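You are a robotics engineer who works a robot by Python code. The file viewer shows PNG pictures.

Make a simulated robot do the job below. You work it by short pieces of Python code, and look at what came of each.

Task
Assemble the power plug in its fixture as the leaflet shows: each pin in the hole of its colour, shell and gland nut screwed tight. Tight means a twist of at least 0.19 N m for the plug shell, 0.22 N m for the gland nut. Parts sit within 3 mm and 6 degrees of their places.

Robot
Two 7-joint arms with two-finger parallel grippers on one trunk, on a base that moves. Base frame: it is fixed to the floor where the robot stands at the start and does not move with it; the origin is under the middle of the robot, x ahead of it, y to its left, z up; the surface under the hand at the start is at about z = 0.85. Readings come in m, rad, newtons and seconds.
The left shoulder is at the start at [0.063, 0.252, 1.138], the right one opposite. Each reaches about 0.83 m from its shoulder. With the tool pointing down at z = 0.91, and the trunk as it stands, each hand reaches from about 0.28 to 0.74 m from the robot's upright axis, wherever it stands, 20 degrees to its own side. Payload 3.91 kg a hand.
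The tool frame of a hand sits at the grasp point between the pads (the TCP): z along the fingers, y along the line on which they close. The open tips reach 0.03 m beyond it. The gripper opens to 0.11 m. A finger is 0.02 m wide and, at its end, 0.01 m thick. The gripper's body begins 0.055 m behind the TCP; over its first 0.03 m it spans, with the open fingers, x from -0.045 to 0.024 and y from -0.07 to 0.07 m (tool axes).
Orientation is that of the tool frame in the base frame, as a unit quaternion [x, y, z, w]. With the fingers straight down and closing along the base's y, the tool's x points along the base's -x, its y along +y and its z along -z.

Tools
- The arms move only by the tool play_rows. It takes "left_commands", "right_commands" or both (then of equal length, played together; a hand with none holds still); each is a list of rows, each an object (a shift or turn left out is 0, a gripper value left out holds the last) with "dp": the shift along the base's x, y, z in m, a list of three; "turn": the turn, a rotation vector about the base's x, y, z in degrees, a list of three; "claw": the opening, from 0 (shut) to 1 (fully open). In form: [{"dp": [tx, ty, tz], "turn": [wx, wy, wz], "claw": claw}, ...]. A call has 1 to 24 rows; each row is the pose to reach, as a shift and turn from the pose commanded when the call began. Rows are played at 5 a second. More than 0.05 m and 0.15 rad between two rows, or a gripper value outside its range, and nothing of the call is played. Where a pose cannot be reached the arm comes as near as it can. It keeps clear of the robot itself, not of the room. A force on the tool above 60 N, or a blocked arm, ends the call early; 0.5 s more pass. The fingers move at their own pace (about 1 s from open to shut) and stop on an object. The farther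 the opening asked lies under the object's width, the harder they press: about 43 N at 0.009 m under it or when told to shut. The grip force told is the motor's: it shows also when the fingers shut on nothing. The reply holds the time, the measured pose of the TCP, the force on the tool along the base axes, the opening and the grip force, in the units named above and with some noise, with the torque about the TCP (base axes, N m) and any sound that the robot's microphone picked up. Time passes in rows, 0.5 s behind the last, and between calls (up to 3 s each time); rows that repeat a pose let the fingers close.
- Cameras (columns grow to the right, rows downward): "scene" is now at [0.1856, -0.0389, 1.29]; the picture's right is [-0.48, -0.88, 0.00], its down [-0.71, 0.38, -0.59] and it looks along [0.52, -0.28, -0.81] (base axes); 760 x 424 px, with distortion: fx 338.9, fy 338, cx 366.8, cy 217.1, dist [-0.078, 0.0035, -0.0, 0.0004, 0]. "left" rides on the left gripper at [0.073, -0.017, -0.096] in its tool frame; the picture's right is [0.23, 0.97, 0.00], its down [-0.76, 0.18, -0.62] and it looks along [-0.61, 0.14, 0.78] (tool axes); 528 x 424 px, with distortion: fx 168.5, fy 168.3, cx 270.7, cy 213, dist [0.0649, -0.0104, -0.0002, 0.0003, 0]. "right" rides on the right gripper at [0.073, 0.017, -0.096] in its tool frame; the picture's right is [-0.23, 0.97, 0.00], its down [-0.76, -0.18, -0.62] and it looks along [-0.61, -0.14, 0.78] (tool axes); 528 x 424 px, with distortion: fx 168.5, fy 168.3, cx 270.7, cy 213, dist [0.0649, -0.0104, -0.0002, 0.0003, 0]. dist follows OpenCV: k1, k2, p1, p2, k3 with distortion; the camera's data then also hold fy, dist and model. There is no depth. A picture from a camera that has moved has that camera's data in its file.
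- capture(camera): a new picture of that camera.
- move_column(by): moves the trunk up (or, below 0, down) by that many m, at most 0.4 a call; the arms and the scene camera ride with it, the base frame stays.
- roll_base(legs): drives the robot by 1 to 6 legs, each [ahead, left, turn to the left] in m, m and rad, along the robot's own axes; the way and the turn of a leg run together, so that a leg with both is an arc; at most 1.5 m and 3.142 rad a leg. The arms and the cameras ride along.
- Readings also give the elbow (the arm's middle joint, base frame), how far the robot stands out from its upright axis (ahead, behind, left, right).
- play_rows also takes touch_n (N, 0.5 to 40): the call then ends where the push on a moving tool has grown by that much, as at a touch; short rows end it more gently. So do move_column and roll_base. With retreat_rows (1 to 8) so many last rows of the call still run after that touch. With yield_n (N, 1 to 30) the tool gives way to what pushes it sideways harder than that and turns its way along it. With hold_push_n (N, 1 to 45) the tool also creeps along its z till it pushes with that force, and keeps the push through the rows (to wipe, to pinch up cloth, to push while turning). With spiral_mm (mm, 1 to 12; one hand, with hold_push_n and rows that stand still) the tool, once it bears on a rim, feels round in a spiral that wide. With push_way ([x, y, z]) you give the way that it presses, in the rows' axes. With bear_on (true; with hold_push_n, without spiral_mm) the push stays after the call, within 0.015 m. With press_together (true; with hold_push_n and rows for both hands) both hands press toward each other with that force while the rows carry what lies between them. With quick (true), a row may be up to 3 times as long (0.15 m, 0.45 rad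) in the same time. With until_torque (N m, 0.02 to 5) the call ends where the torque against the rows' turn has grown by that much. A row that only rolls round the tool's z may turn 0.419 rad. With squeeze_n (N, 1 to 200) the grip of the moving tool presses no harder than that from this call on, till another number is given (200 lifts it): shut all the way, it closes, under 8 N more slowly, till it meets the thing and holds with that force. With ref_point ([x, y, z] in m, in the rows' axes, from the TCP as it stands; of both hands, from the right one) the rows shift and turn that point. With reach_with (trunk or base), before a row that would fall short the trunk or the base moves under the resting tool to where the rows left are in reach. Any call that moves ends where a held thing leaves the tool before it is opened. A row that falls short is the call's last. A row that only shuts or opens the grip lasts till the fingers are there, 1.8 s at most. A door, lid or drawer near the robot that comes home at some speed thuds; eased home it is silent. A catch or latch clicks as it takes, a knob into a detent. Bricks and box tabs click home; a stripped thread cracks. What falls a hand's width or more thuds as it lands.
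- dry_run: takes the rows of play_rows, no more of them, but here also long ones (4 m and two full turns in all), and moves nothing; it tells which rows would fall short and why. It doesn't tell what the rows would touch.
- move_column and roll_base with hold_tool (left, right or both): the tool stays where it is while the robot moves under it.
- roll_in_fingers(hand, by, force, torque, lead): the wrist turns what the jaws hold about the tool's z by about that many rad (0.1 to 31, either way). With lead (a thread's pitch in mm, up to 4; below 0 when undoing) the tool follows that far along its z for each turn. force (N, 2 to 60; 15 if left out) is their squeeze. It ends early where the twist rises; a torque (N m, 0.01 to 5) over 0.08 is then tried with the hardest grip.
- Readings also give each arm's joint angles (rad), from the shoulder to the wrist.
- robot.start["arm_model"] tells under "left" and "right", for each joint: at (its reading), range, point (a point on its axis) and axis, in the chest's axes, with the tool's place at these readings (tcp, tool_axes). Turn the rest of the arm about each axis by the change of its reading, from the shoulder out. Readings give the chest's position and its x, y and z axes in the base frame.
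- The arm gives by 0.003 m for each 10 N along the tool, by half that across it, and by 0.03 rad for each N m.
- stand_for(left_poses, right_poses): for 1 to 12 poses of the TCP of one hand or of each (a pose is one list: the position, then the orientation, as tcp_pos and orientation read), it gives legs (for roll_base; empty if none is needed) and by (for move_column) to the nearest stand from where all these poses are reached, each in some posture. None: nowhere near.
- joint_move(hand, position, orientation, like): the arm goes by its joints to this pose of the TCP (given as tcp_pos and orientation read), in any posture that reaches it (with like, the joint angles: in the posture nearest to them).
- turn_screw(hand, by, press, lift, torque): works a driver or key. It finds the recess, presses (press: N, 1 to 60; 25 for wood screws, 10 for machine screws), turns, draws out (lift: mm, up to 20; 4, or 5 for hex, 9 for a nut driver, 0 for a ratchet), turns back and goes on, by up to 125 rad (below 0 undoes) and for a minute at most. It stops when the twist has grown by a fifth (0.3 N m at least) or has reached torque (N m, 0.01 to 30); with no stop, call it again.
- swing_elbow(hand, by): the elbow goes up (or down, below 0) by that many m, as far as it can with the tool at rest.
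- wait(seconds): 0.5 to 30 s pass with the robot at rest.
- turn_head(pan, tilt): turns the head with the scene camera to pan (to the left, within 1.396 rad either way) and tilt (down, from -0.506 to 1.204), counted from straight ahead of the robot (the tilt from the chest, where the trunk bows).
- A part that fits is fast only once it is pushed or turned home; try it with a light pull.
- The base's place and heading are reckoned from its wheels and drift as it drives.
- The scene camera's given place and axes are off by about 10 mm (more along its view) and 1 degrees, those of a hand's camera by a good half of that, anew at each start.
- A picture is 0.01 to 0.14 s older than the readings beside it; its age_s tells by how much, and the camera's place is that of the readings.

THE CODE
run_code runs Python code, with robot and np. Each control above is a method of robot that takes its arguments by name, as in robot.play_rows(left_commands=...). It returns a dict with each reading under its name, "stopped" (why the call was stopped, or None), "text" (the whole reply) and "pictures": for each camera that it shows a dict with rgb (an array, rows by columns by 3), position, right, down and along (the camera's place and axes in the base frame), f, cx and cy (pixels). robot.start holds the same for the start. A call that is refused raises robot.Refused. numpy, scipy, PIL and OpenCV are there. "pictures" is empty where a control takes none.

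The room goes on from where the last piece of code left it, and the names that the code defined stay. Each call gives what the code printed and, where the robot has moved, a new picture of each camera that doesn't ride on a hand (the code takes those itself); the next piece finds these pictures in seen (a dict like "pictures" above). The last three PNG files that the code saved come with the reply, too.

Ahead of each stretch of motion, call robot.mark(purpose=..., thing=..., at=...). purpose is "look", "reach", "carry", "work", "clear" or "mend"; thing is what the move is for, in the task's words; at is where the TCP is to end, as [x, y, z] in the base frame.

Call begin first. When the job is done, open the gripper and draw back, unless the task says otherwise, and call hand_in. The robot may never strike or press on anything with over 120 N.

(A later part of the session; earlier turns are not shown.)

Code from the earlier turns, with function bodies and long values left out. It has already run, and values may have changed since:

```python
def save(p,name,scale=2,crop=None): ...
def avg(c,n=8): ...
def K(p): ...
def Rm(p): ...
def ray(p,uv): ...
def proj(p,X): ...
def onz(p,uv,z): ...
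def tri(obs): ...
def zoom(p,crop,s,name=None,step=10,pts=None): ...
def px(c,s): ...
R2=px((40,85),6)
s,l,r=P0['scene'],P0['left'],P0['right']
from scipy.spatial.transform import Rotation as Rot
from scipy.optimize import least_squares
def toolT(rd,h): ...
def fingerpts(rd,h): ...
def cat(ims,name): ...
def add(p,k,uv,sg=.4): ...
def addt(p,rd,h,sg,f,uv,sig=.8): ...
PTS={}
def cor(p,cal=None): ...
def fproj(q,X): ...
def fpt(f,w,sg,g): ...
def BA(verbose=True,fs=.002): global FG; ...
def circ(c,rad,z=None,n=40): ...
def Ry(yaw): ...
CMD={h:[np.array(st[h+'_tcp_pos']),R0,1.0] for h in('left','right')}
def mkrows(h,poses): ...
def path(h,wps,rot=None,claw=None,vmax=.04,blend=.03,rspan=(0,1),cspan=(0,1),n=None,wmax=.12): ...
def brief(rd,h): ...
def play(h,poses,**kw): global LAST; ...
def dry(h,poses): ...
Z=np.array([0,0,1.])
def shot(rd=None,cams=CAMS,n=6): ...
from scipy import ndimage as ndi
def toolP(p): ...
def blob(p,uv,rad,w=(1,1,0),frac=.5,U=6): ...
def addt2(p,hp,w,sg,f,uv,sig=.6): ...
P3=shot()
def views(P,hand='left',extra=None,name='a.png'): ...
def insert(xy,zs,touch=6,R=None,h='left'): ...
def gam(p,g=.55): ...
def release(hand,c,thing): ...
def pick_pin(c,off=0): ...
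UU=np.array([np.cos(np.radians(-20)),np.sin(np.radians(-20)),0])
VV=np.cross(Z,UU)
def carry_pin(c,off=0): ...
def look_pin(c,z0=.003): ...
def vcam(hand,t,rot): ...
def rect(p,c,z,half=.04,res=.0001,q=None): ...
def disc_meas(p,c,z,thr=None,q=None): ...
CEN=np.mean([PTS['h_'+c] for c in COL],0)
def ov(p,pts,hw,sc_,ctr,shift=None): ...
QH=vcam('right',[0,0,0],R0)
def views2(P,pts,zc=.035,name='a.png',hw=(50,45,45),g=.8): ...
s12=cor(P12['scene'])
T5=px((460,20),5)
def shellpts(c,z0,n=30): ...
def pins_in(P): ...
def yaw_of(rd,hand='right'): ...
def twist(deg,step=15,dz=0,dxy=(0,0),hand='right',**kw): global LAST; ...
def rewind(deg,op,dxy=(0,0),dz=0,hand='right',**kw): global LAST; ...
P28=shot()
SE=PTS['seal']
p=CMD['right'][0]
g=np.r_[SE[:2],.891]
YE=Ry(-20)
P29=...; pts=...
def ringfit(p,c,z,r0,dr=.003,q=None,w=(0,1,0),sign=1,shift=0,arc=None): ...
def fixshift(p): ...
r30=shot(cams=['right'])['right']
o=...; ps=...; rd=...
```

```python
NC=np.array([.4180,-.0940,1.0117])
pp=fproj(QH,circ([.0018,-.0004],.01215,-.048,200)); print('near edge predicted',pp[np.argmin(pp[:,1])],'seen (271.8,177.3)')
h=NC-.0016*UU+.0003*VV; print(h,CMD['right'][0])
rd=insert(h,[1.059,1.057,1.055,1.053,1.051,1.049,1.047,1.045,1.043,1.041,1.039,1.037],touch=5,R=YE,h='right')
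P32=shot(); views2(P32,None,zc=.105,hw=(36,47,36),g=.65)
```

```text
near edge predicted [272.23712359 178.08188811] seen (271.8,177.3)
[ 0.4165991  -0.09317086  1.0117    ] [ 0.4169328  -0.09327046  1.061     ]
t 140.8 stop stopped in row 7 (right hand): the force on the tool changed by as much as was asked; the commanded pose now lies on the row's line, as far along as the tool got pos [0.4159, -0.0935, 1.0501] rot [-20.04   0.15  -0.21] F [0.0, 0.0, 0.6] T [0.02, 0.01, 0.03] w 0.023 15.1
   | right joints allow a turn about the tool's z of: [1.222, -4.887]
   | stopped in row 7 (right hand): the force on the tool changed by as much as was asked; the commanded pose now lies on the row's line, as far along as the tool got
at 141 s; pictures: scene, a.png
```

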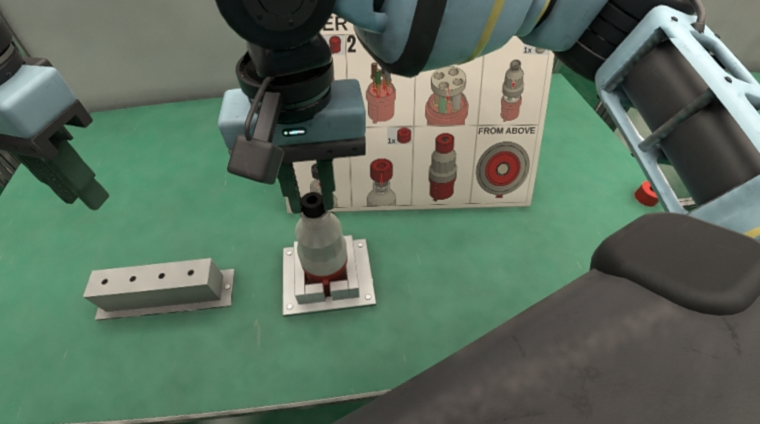

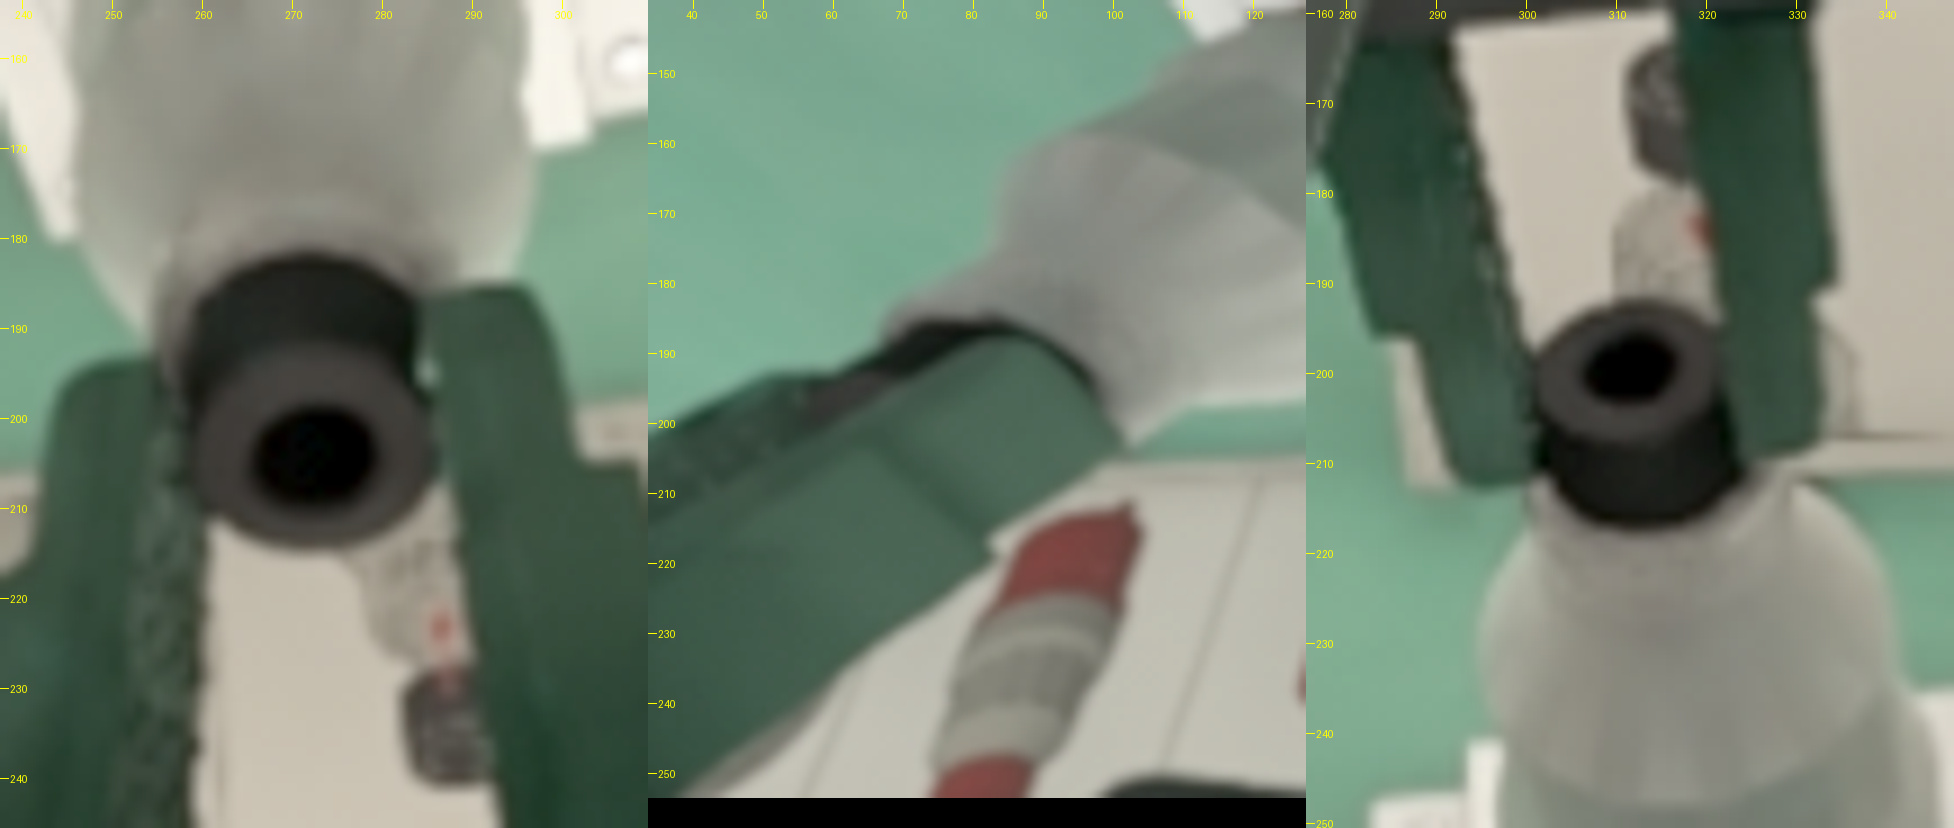

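```python
CMD['right']=[np.r_[h[:2],1.0505],YE,0.0]
robot.mark(purpose='work',thing='cable seal',at=[h[0],h[1],1.043])
rd=play('right',[(np.r_[h[:2],z],YE,None) for z in np.arange(1.049,1.0365,-.002)],touch_n=25,squeeze_n=35)
P33=shot(); views2(P33,None,zc=.105,hw=(36,47,36),g=.65); print(toolP(P33['right'])[0])
```

```text
t 142.5 stop None pos [0.4172, -0.0929, 1.0427] rot [-19.92  -0.11  -0.02] F [0.4, 0.3, 11.4] T [-0.05, -0.02, 0.0] w 0.0225 33.2
   | right joints allow a turn about the tool's z of: [1.222, -4.712]
[ 0.41490304 -0.09318822  1.04318521]
at 143 s; pictures: scene, a.png
```

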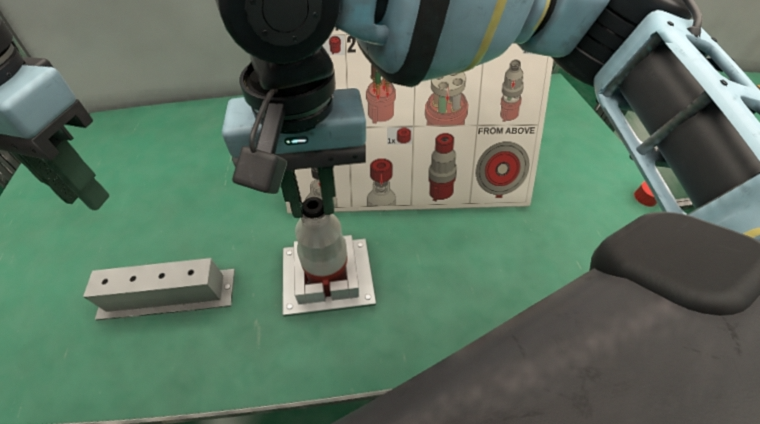

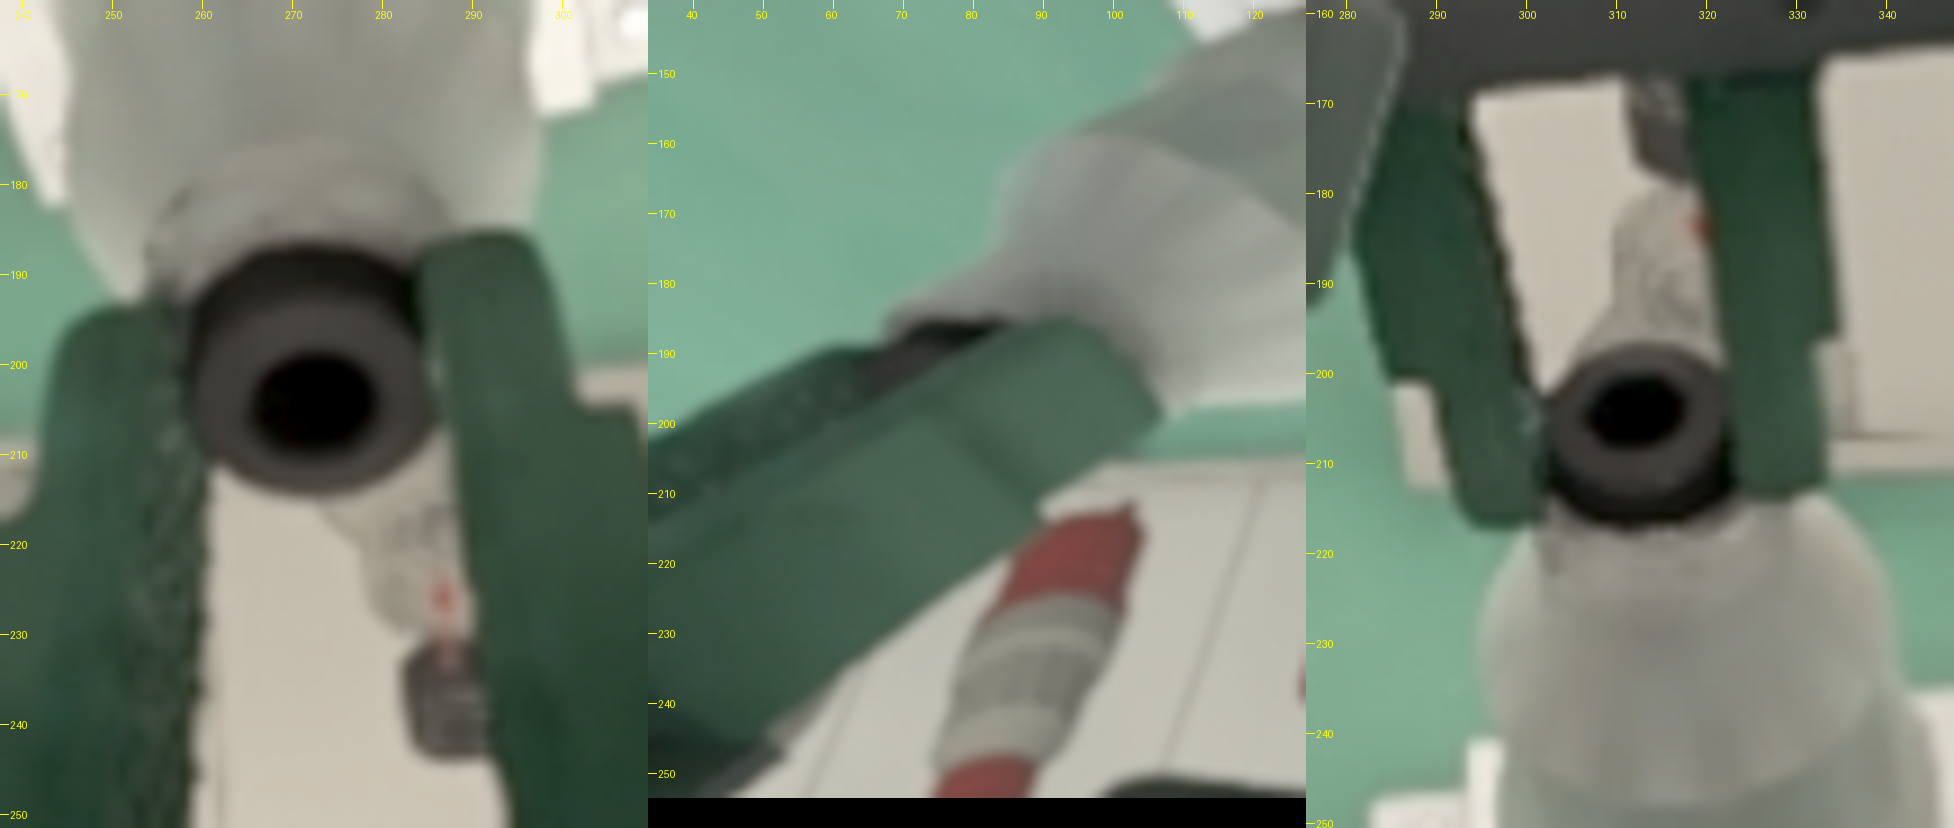

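```python
rd=play('right',[(np.r_[h[:2],1.0425],YE,0.0),(np.r_[h[:2],1.043],YE,.29)])
P34=shot(); views2(P34,None,zc=.105,hw=(36,47,36),g=.65)
def seal_z(P):
    p=P['scene']; sh=fixshift(p); out=[]
    for z in (1.015,1.02):
        x=ringfit(p,NC,z,.0064,.002,shift=sh); out.append((x[:2]-NC[:2])@UU[:2])
    return 1.015+.005*out[0]/(out[0]-out[1])
print(seal_z(P33),seal_z(P34))
p=P29['scene']; print('ledge',[(z,ringfit(p,NC,z,.0122,.002,shift=fixshift(p),sign=-1,arc=np.arange(-90,50,5)).round(4)) for z in (.998,1.0,1.002)])
```

```text
t 143.5 stop None pos [0.4175, -0.0933, 1.0431] rot [-19.92  -0.11  -0.02] F [-0.4, -0.5, -0.2] T [0.0, -0.03, -0.02] w 0.0317 0.0
   | right joints allow a turn about the tool's z of: [1.222, -4.712]
1.019939096007074 1.0201616231870179
ledge [(0.998, array([ 0.418 , -0.0942,  0.0125])), (1.0, array([ 0.4166, -0.0938,  0.0123])), (1.002, array([ 0.4147, -0.0933,  0.0126]))]
at 144 s; pictures: scene, a.png
```

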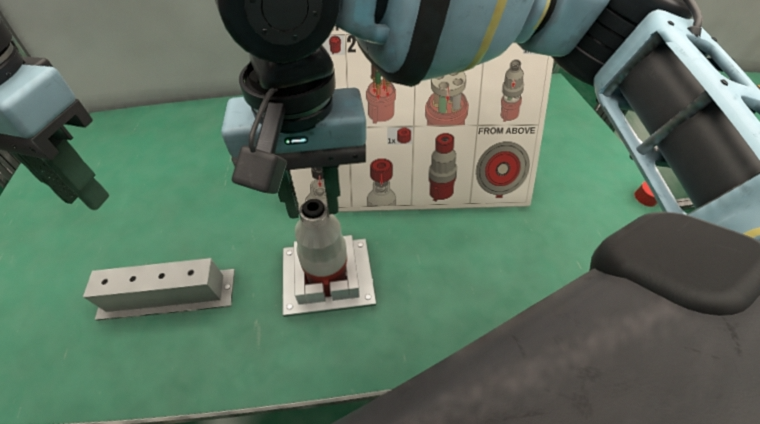

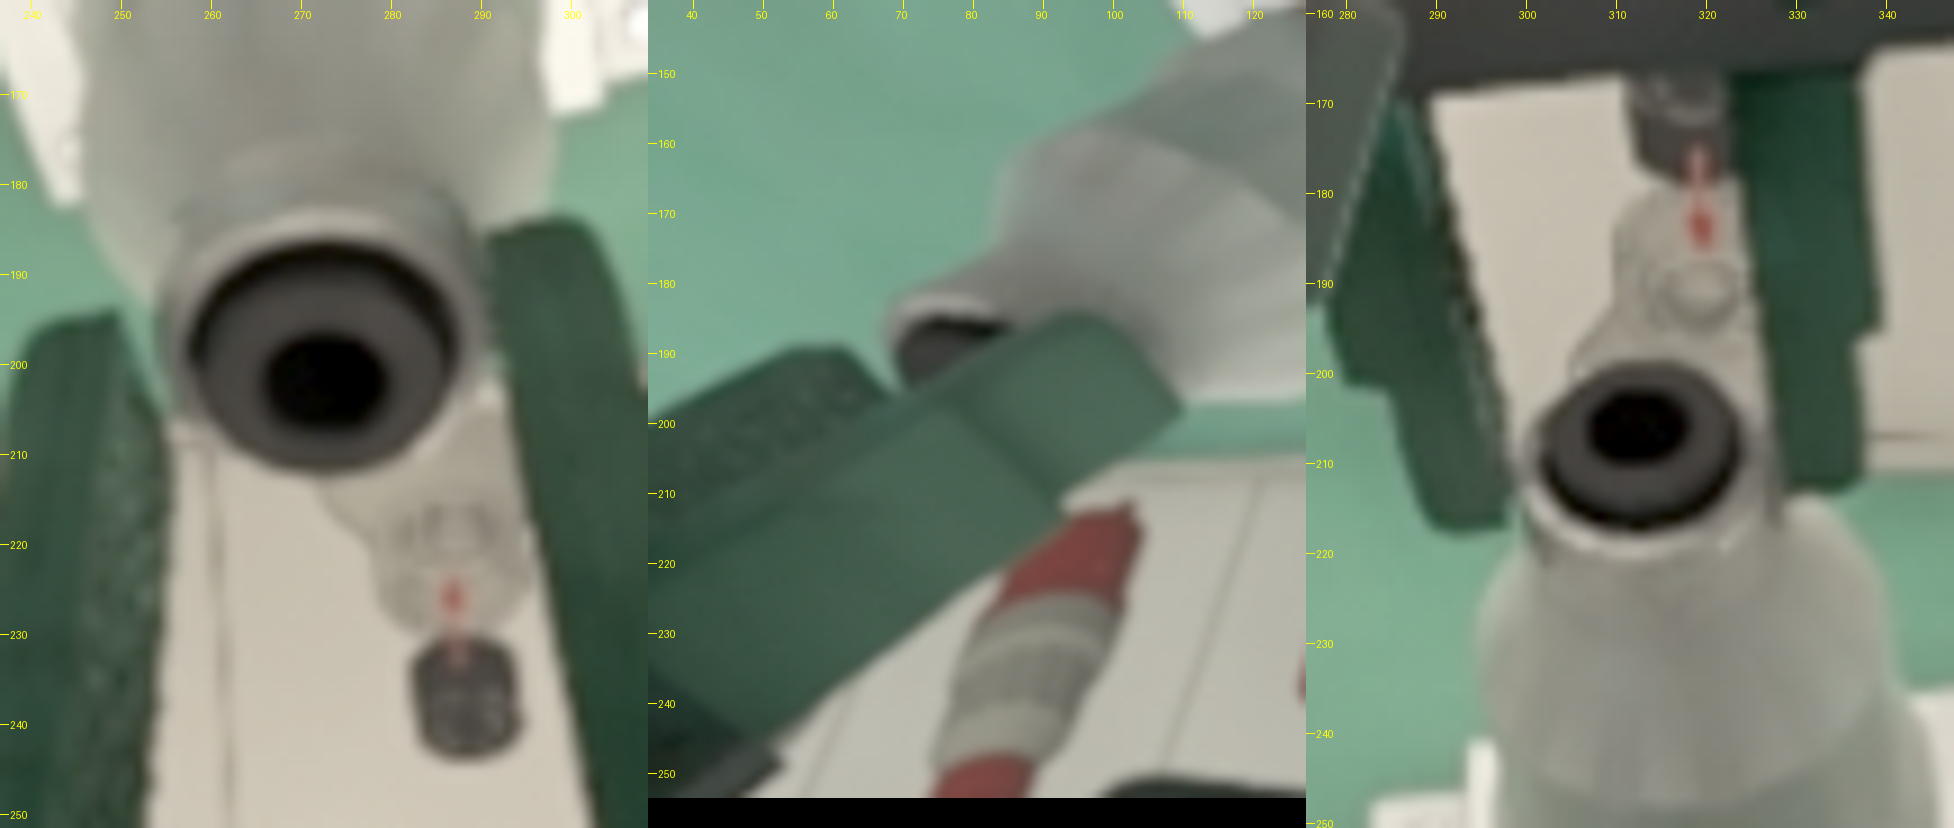

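```python
for zz in(.872,.876,.88): print(zz,onz(cor(r),R2(177,490),zz),onz(s12,T5(974,843),zz))
NU=onz(cor(r),R2(177,490),.876); p=CMD['right'][0]; YN=Ry(60)
ps=path('right',[[p[0],p[1],1.085],[.375,-.33,1.06],[NU[0],NU[1],1.0],[NU[0],NU[1],.922]],YN,.62,blend=[.025,.1,.06],n=24,rspan=(.1,.9),cspan=(.1,.8))
o=dry('right',ps)
if o['text'].startswith('every'):
    robot.mark(purpose='reach',thing='gland nut',at=[NU[0],NU[1],.885])
    rd=play('right',ps); P35=shot(); print(toolP(P35['right'])[0],NU,rd['right_joint angles'])
    pts=np.vstack([circ(NU,.021,.876),circ(NU,.0075,.876,20),circ(NU,.021,.849)])
    sp=np.vstack([circ(NC,.0117,1.0158),circ(NC,.0158,1.0117)])
    cat([ov(P35['right'],pts,40,8,NU),ov(P35['left'],sp,30,10,NC,fixshift(P35['left'])),ov(P35['scene'],sp,25,12,NC,fixshift(P35['scene']))],'a.png')
```

```text
0.872 [ 0.28622723 -0.68405083  0.872     ] [ 0.28693976 -0.68537272  0.872     ]
0.876 [ 0.28556147 -0.67914774  0.876     ] [ 0.28600276 -0.6793814   0.876     ]
0.88 [ 0.2848957  -0.67424466  0.88      ] [ 0.28506577 -0.67339009  0.88      ]
every row is in reach
t 148.6 stop None pos [0.2872, -0.6793, 0.9227] rot [60.   -0.36  0.07] F [-0.7, 0.1, 1.1] T [0.02, -0.02, 0.02] w 0.0686 0.1
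   | right joints allow a turn about the tool's z of: [4.189, -1.571]
[ 0.28805024 -0.68161766  0.92376356] [ 0.28556147 -0.67914774  0.876     ] [1.948, 1.866, -1.599, 1.632, 1.59, -1.456, -1.285]
at 149 s; pictures: scene, a.png
```

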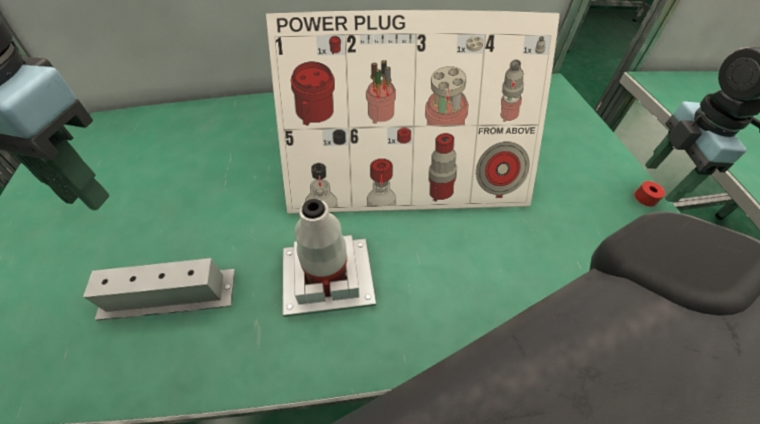

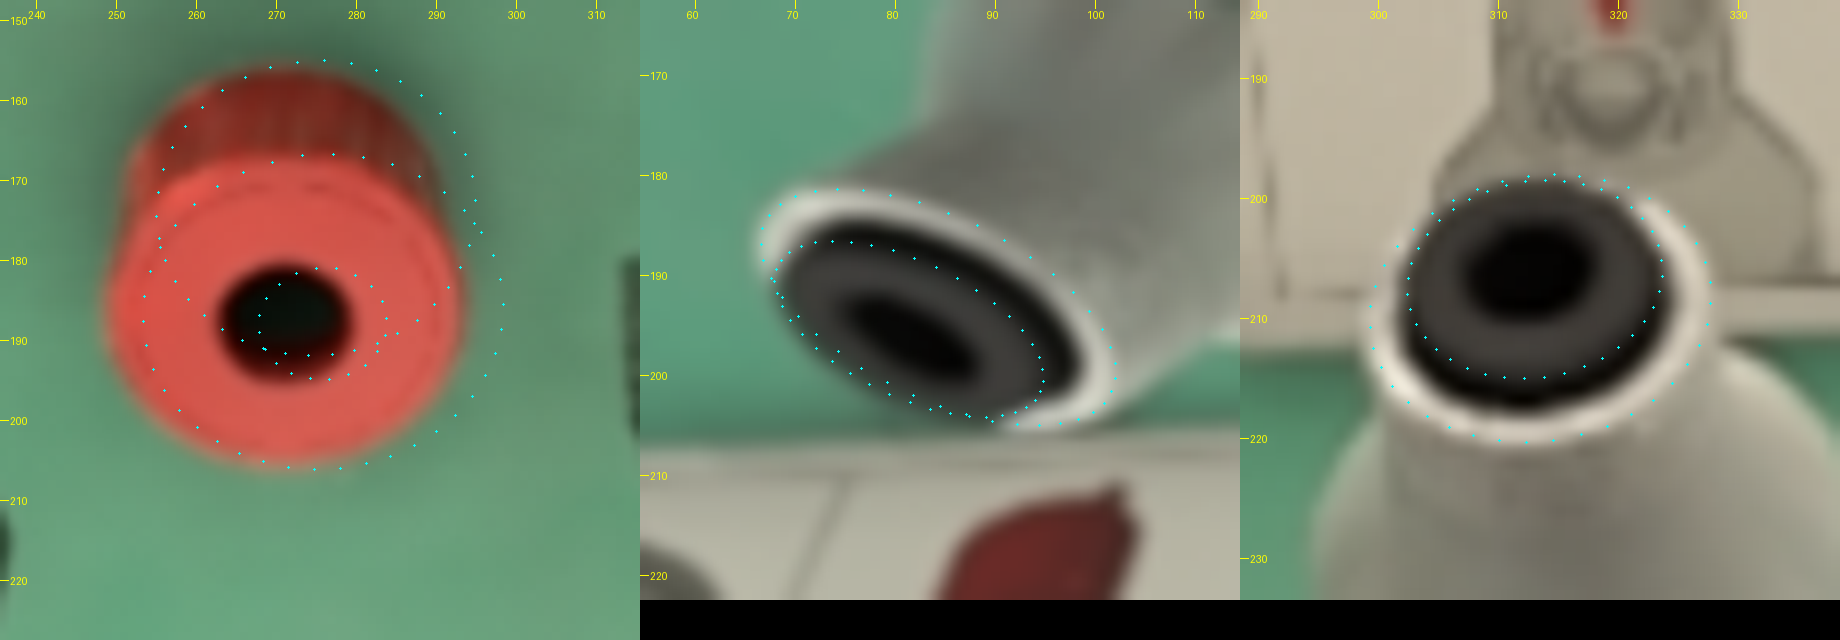

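```python
x=ringfit(P35['right'],onz(QH,(271,187.8),-.048),-.048,.0078,.002,q=QH,w=(1,0,0)); print(x)
t=(2*np.array(rd['right_tcp_pos'])+CMD['right'][0])/3
g=t+Rot.from_euler('z',60,degrees=True).apply([x[0],x[1]+.0004,0]); g[2]=.885; print(g)
rd=play('right',path('right',[g],n=4)+[(g,YN,0.0)],squeeze_n=25)
r36=shot(cams=['right'])['right']
for z in (-.009,-.0105,-.012):
    print(z,ringfit(r36,[0,0],z,.0078,.003,q=QH,w=(1,0,0)).round(4),ringfit(r36,[0,0],z,.021,.003,q=QH,w=(1,0,0),sign=-1,arc=np.r_[-50:60:5,110:250:5]).round(4))
pts=np.vstack([circ([0,0],.021,-.0105),circ([0,0],.0078,-.0105,20),circ([0,0],.021,-.036)])
zoom(r36,(220,160,330,250),8,'a.png',pts=fproj(QH,pts))
```

```text
[ 0.00004657 -0.00069001  0.00782891]
[ 0.28692826 -0.67935392  0.885     ]
t 151.1 stop None pos [0.2859, -0.6797, 0.8851] rot [60.1  -0.41 -0.03] F [0.2, 0.5, 0.2] T [0.0, 0.0, -0.01] w 0.0403 22.2
   | right joints allow a turn about the tool's z of: [4.189, -1.571]
-0.009 [-0.0003  0.0002  0.0079] [-0.0006 -0.      0.021 ]
-0.0105 [ 0.0009 -0.0001  0.008 ] [ 0.0006 -0.0002  0.0213]
-0.012 [ 0.0021 -0.0003  0.0081] [ 0.0018 -0.0005  0.0217]
at 151 s; pictures: scene, a.png
```

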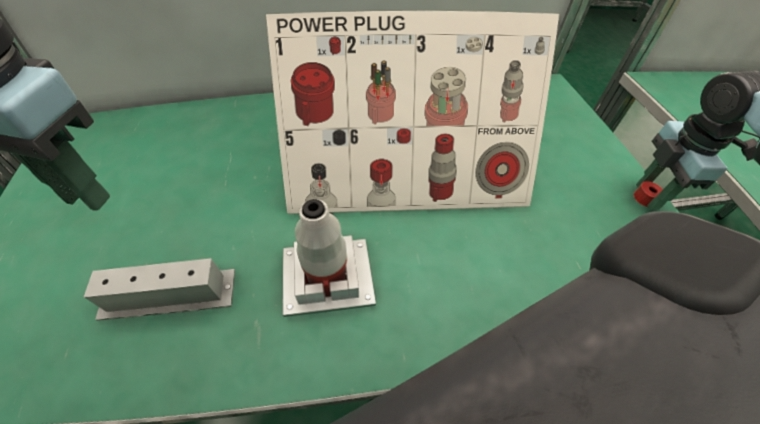

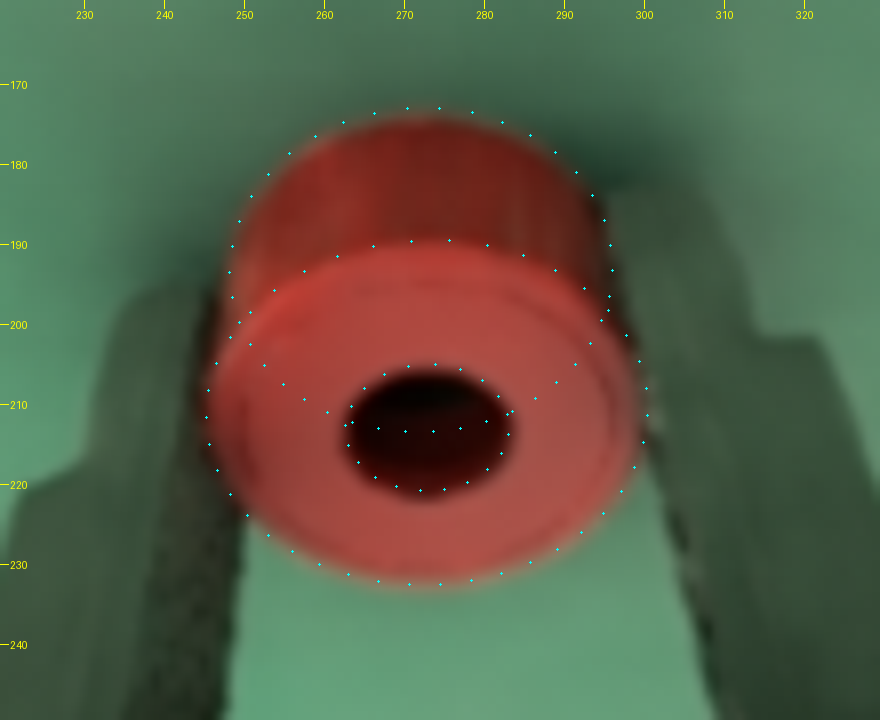

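```python
YN2=Ry(185); tg=NC-Rot.from_euler('z',185,degrees=True).apply([.0007,0,0]); tg[2]=1.059
ps=path('right',[[g[0],g[1]+.01,1.0],[.37,-.35,1.07],[tg[0],tg[1],1.095],tg],YN2,blend=[.06,.1,.028],n=24,rspan=(.04,.95))
o=dry('right',ps)
if o['text'].startswith('every'):
    robot.mark(purpose='carry',thing='gland nut',at=[tg[0],tg[1],1.045])
    rd=play('right',ps); P37=shot(); print(toolP(P37['right'])[0],tg,rd['right_joint angles'])
    views2(P37,np.vstack([circ(NC,.021,1.059-.0105),circ(NC,.008,1.059-.0105,20),circ(NC,.021,1.059-.036),circ(NC,.0158,1.0117)]),zc=.11,hw=(41,55,41))
```

```text
every row is in reach
t 156.4 stop None pos [0.4198, -0.095, 1.0598] rot [-175.07    0.24    0.22] F [-0.1, 0.1, -0.2] T [0.03, -0.03, 0.01] w 0.0402 23.0
   | right joints allow a turn about the tool's z of: [5.061, -1.222]
[ 0.42080372 -0.09386534  1.0587272 ] [ 0.41869734 -0.09393899  1.059     ] [2.224, 0.529, -1.454, 1.967, 1.812, -1.696, -1.763]
at 156 s; pictures: scene, a.png
```

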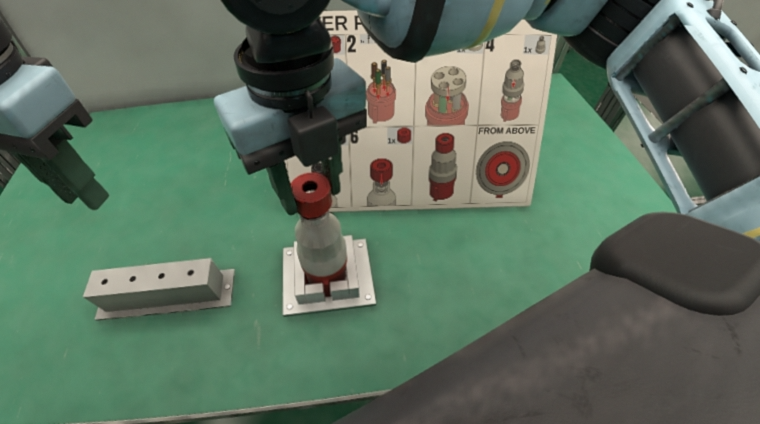

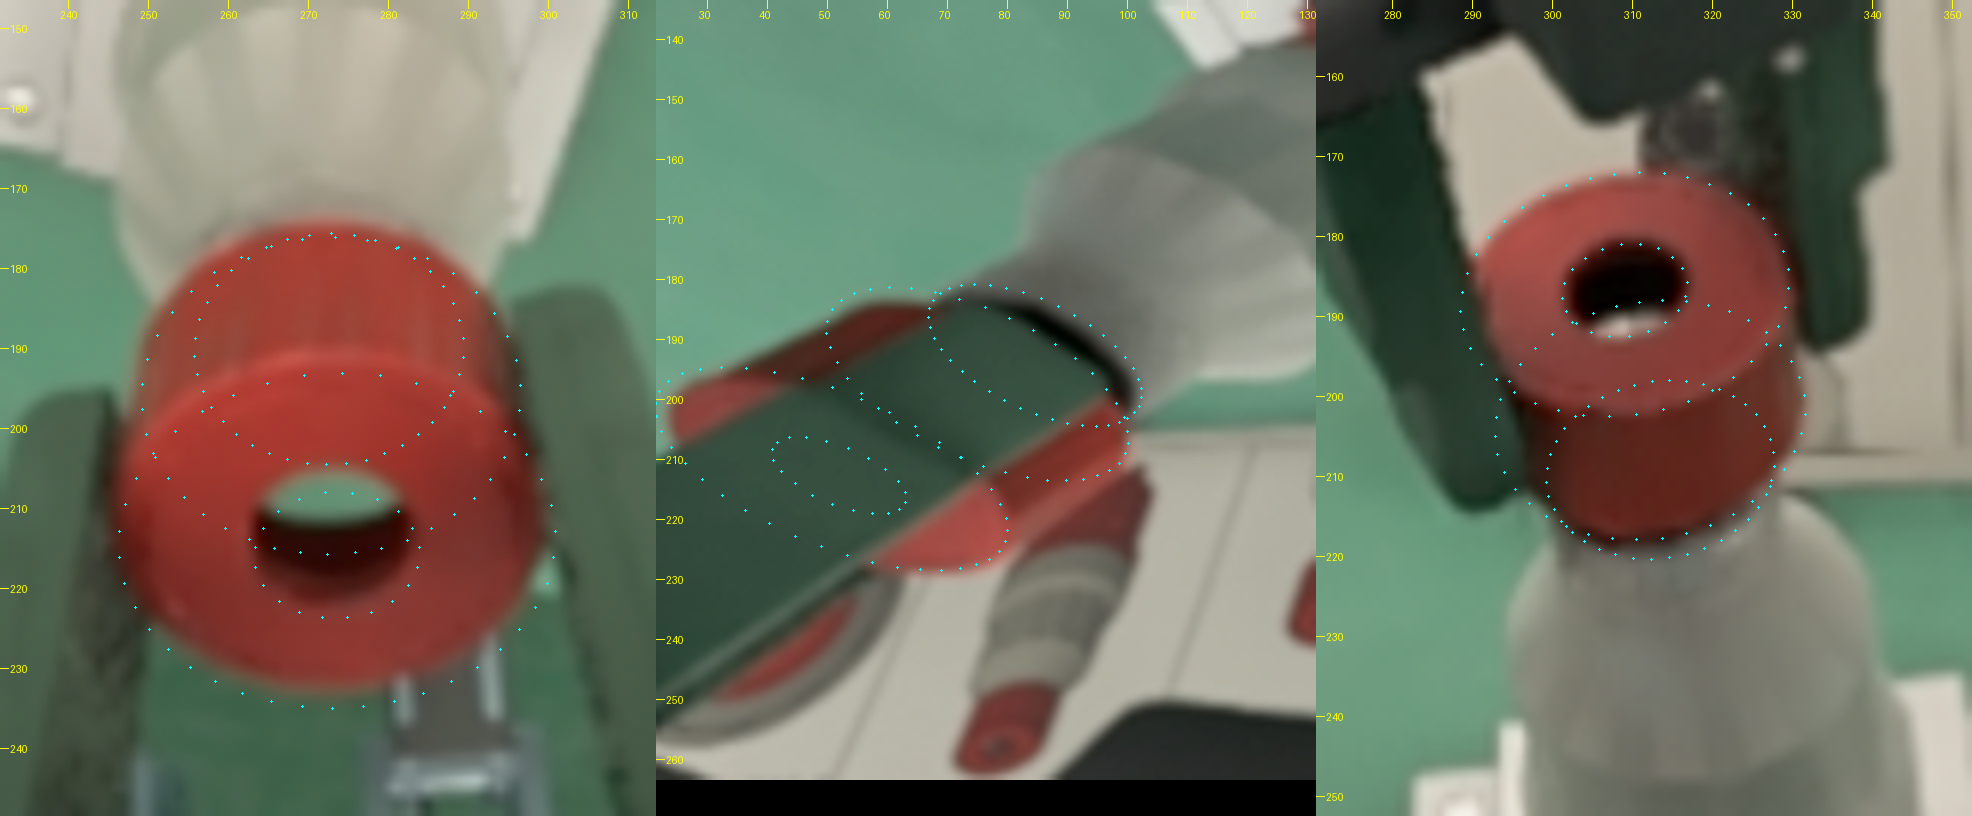

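```python
h=tg-.0003*UU+.0003*VV
rd=insert(h,[1.057,1.055,1.053,1.051,1.049,1.047,1.045,1.043,1.041,1.039,1.037,1.035,1.033],touch=5,R=YN2,h='right')
P38=shot(); print(toolP(P38['right'])[0]); z=rd['right_tcp_pos'][2]
views2(P38,np.vstack([circ(NC,.021,z-.0105),circ(NC,.008,z-.0105,20),circ(NC,.021,z-.036)]),zc=.105,hw=(41,55,41))
```

```text
t 159.5 stop stopped in row 13 (right hand): the force on the tool changed by as much as was asked; the commanded pose now lies on the row's line, as far along as the tool got pos [0.4196, -0.0944, 1.0388] rot [-175.07    0.24    0.22] F [0.8, -0.4, 0.1] T [-0.04, 0.02, -0.01] w 0.0402 22.6
   | right joints allow a turn about the tool's z of: [5.061, -1.222]
   | stopped in row 13 (right hand): the force on the tool changed by as much as was asked; the commanded pose now lies on the row's line, as far along as the tool got
[ 0.42121715 -0.09383706  1.0388301 ]
at 159 s; pictures: scene, a.png
```

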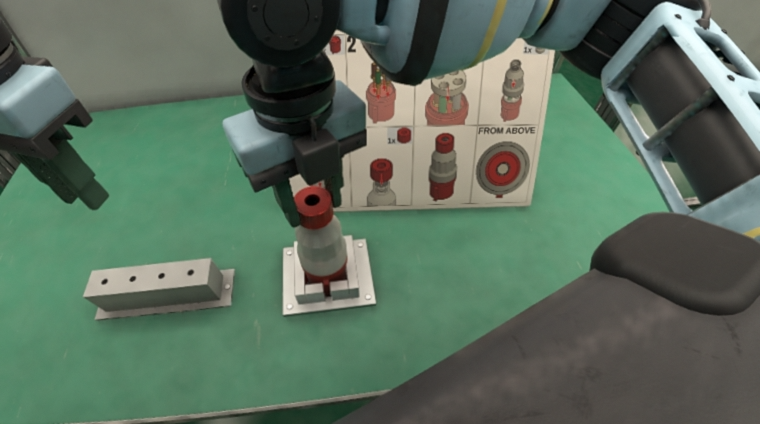

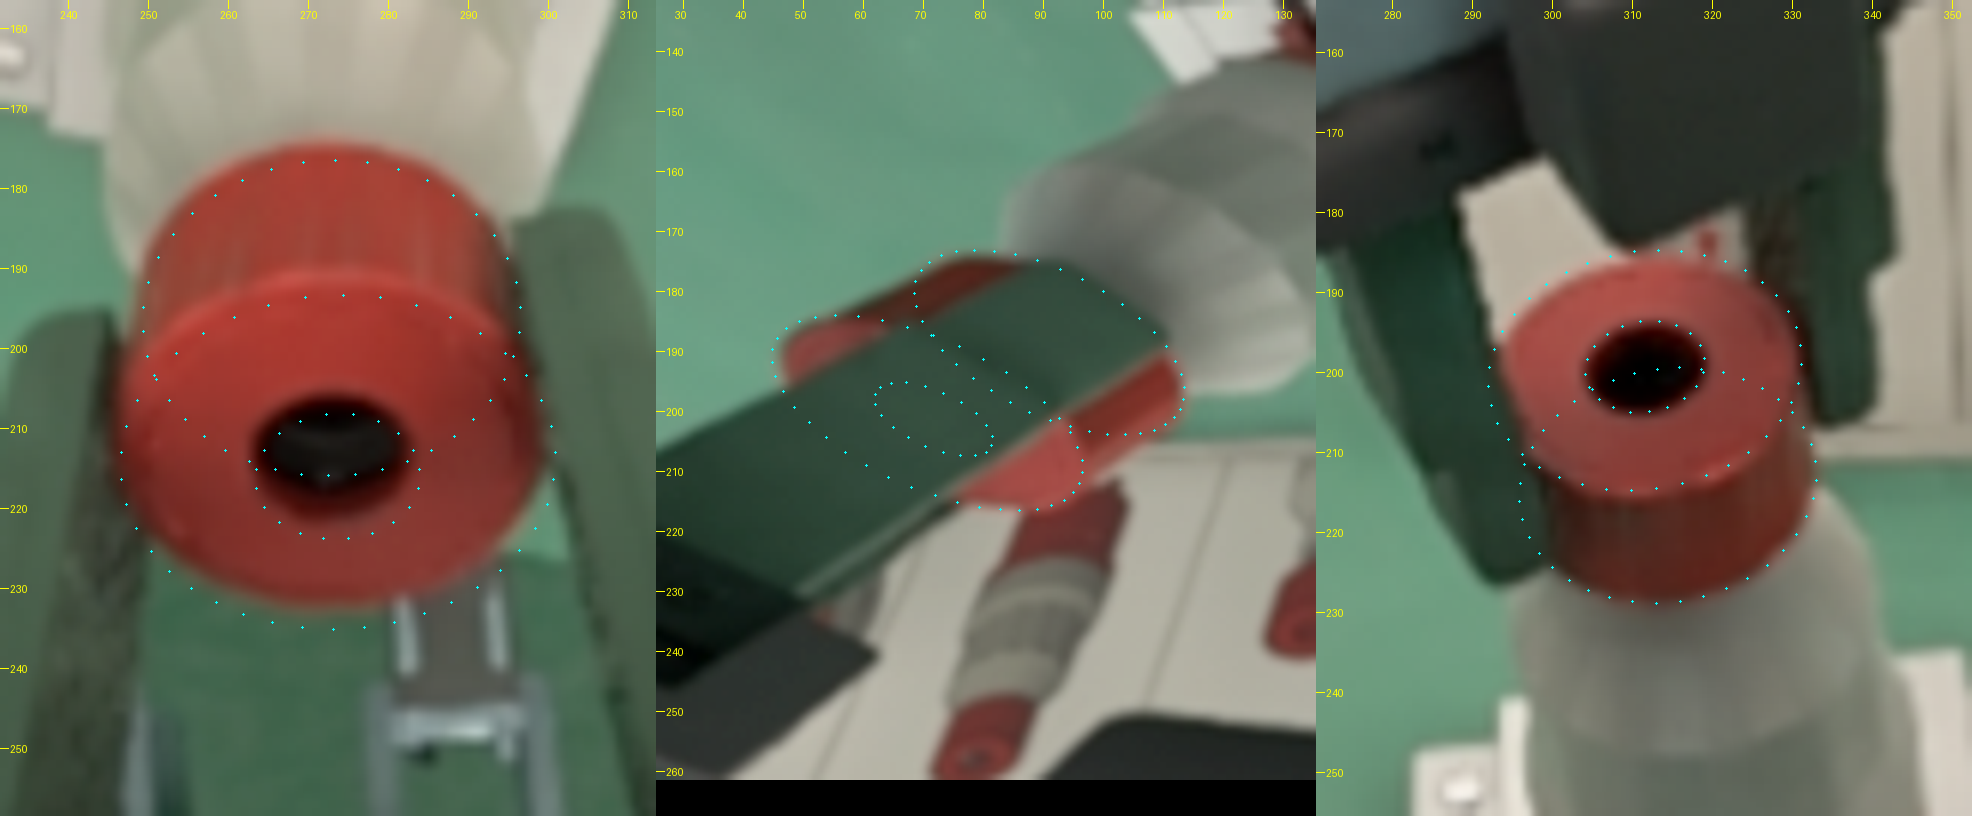

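```python
CMD['right']=[np.r_[h[:2],1.0388],YN2,0.0]
robot.mark(purpose='work',thing='gland nut',at=[NC[0],NC[1],1.034])
rd=twist(-250,step=12,dxy=(-.0012,.0004),hold_push_n=4,until_torque=.14,squeeze_n=10)
P39=shot(); z=rd['right_tcp_pos'][2]; print(toolP(P39['right'])[0])
views2(P39,np.vstack([circ(NC,.021,1.0283),circ(NC,.008,1.0283,20),circ(NC,.021,1.0028)]),zc=.105,hw=(41,55,41))
```

```text
t 164.3 stop None pos [0.419, -0.0924, 1.0371] rot [-65.09  -0.17  -0.38] F [1.1, -1.8, 2.6] T [-0.04, 0.04, 0.04] w 0.0404 10.0
   | right joints allow a turn about the tool's z of: [0.698, -5.585]
[ 0.41636885 -0.09200711  1.03741531]
at 164 s; pictures: scene, a.png
```

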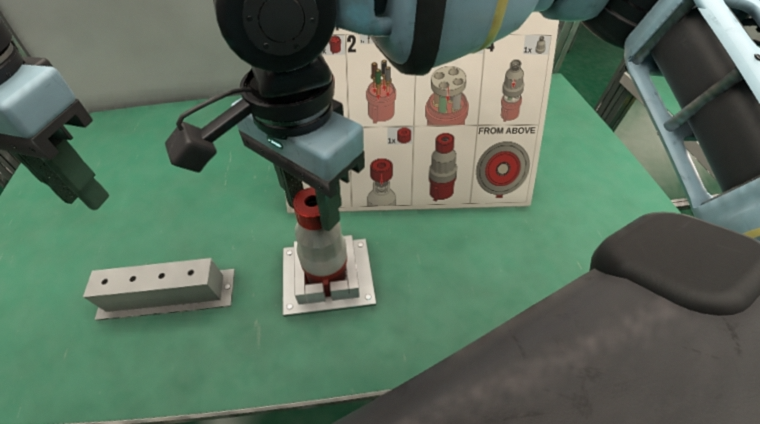

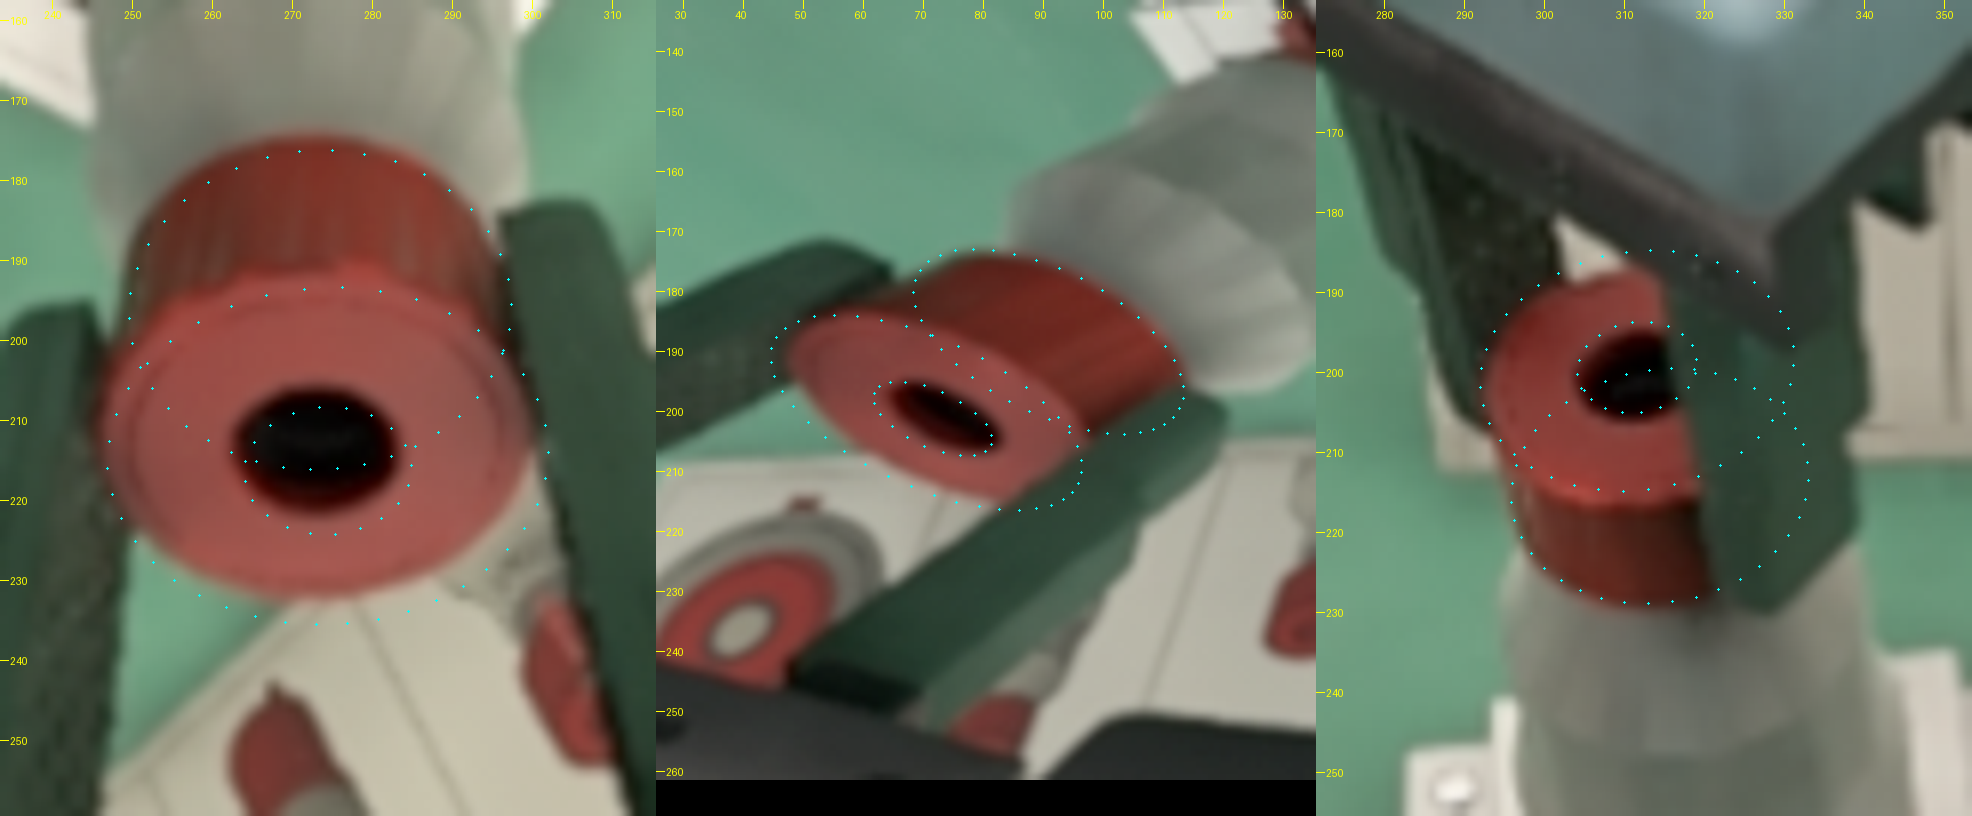

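```python
for i in range(3):
    rd=rewind(300,.48,dxy=(.0003,-.0005) if i==0 else (0,0),dz=.002,squeeze_n=8)
    rd=twist(-300,step=13,hold_push_n=4,until_torque=.14)
    if rd['stopped']: break
P40=shot(); print(toolP(P40['right'])[0])
views2(P40,np.vstack([circ(NC,.021,1.0223),circ(NC,.008,1.0223,20),circ(NC,.021,.9968)]),zc=.1,hw=(41,55,41))
```

```text
t 169.4 stop None pos [0.4194, -0.0931, 1.0392] rot [-124.97    0.     -0.  ] F [-0.5, 0.6, -0.2] T [-0.01, -0.01, -0.01] w 0.0404 11.0
   | right joints allow a turn about the tool's z of: [5.934, -0.349]
t 174.6 stop None pos [0.4171, -0.0941, 1.038] rot [-65.35  -0.1   -0.06] F [-0.3, -0.1, 5.5] T [-0.03, 0.06, 0.02] w 0.0404 11.1
   | right joints allow a turn about the tool's z of: [0.349, -5.585]
t 180.0 stop None pos [0.4177, -0.0934, 1.0371] rot [-125.23    0.2    -0.11] F [0.1, -0.5, -0.2] T [0.0, -0.02, -0.02] w 0.0404 11.1
   | right joints allow a turn about the tool's z of: [5.934, -0.349]
t 185.2 stop None pos [0.4181, -0.0949, 1.0356] rot [-65.25   0.06  -0.1 ] F [0.2, 1.2, 6.3] T [-0.07, 0.0, 0.04] w 0.0406 11.2
   | right joints allow a turn about the tool's z of: [0.349, -5.585]
t 190.6 stop None pos [0.4177, -0.0928, 1.0365] rot [-124.82    0.05    0.1 ] F [0.8, 1.1, -0.9] T [-0.01, 0.01, 0.02] w 0.0406 10.7
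   | right joints allow a turn about the tool's z of: [5.934, -0.349]
t 195.1 stop stopped in row 20 (right hand): the torque grew by the amount asked; the commanded pose is now the measured one pos [0.4184, -0.0926, 1.0343] rot [-0.11  0.   -0.34] F [1.0, 1.2, -0.1] T [0.03, -0.05, -0.18] w 0.0402 8.3
   | right joints allow a turn about the tool's z of: [1.571, -4.363]
   | stopped in row 20 (right hand): the torque grew by the amount asked; the commanded pose is now the measured one
[ 0.41810314 -0.09461362  1.03491149]
at 195 s; pictures: scene, a.png
```

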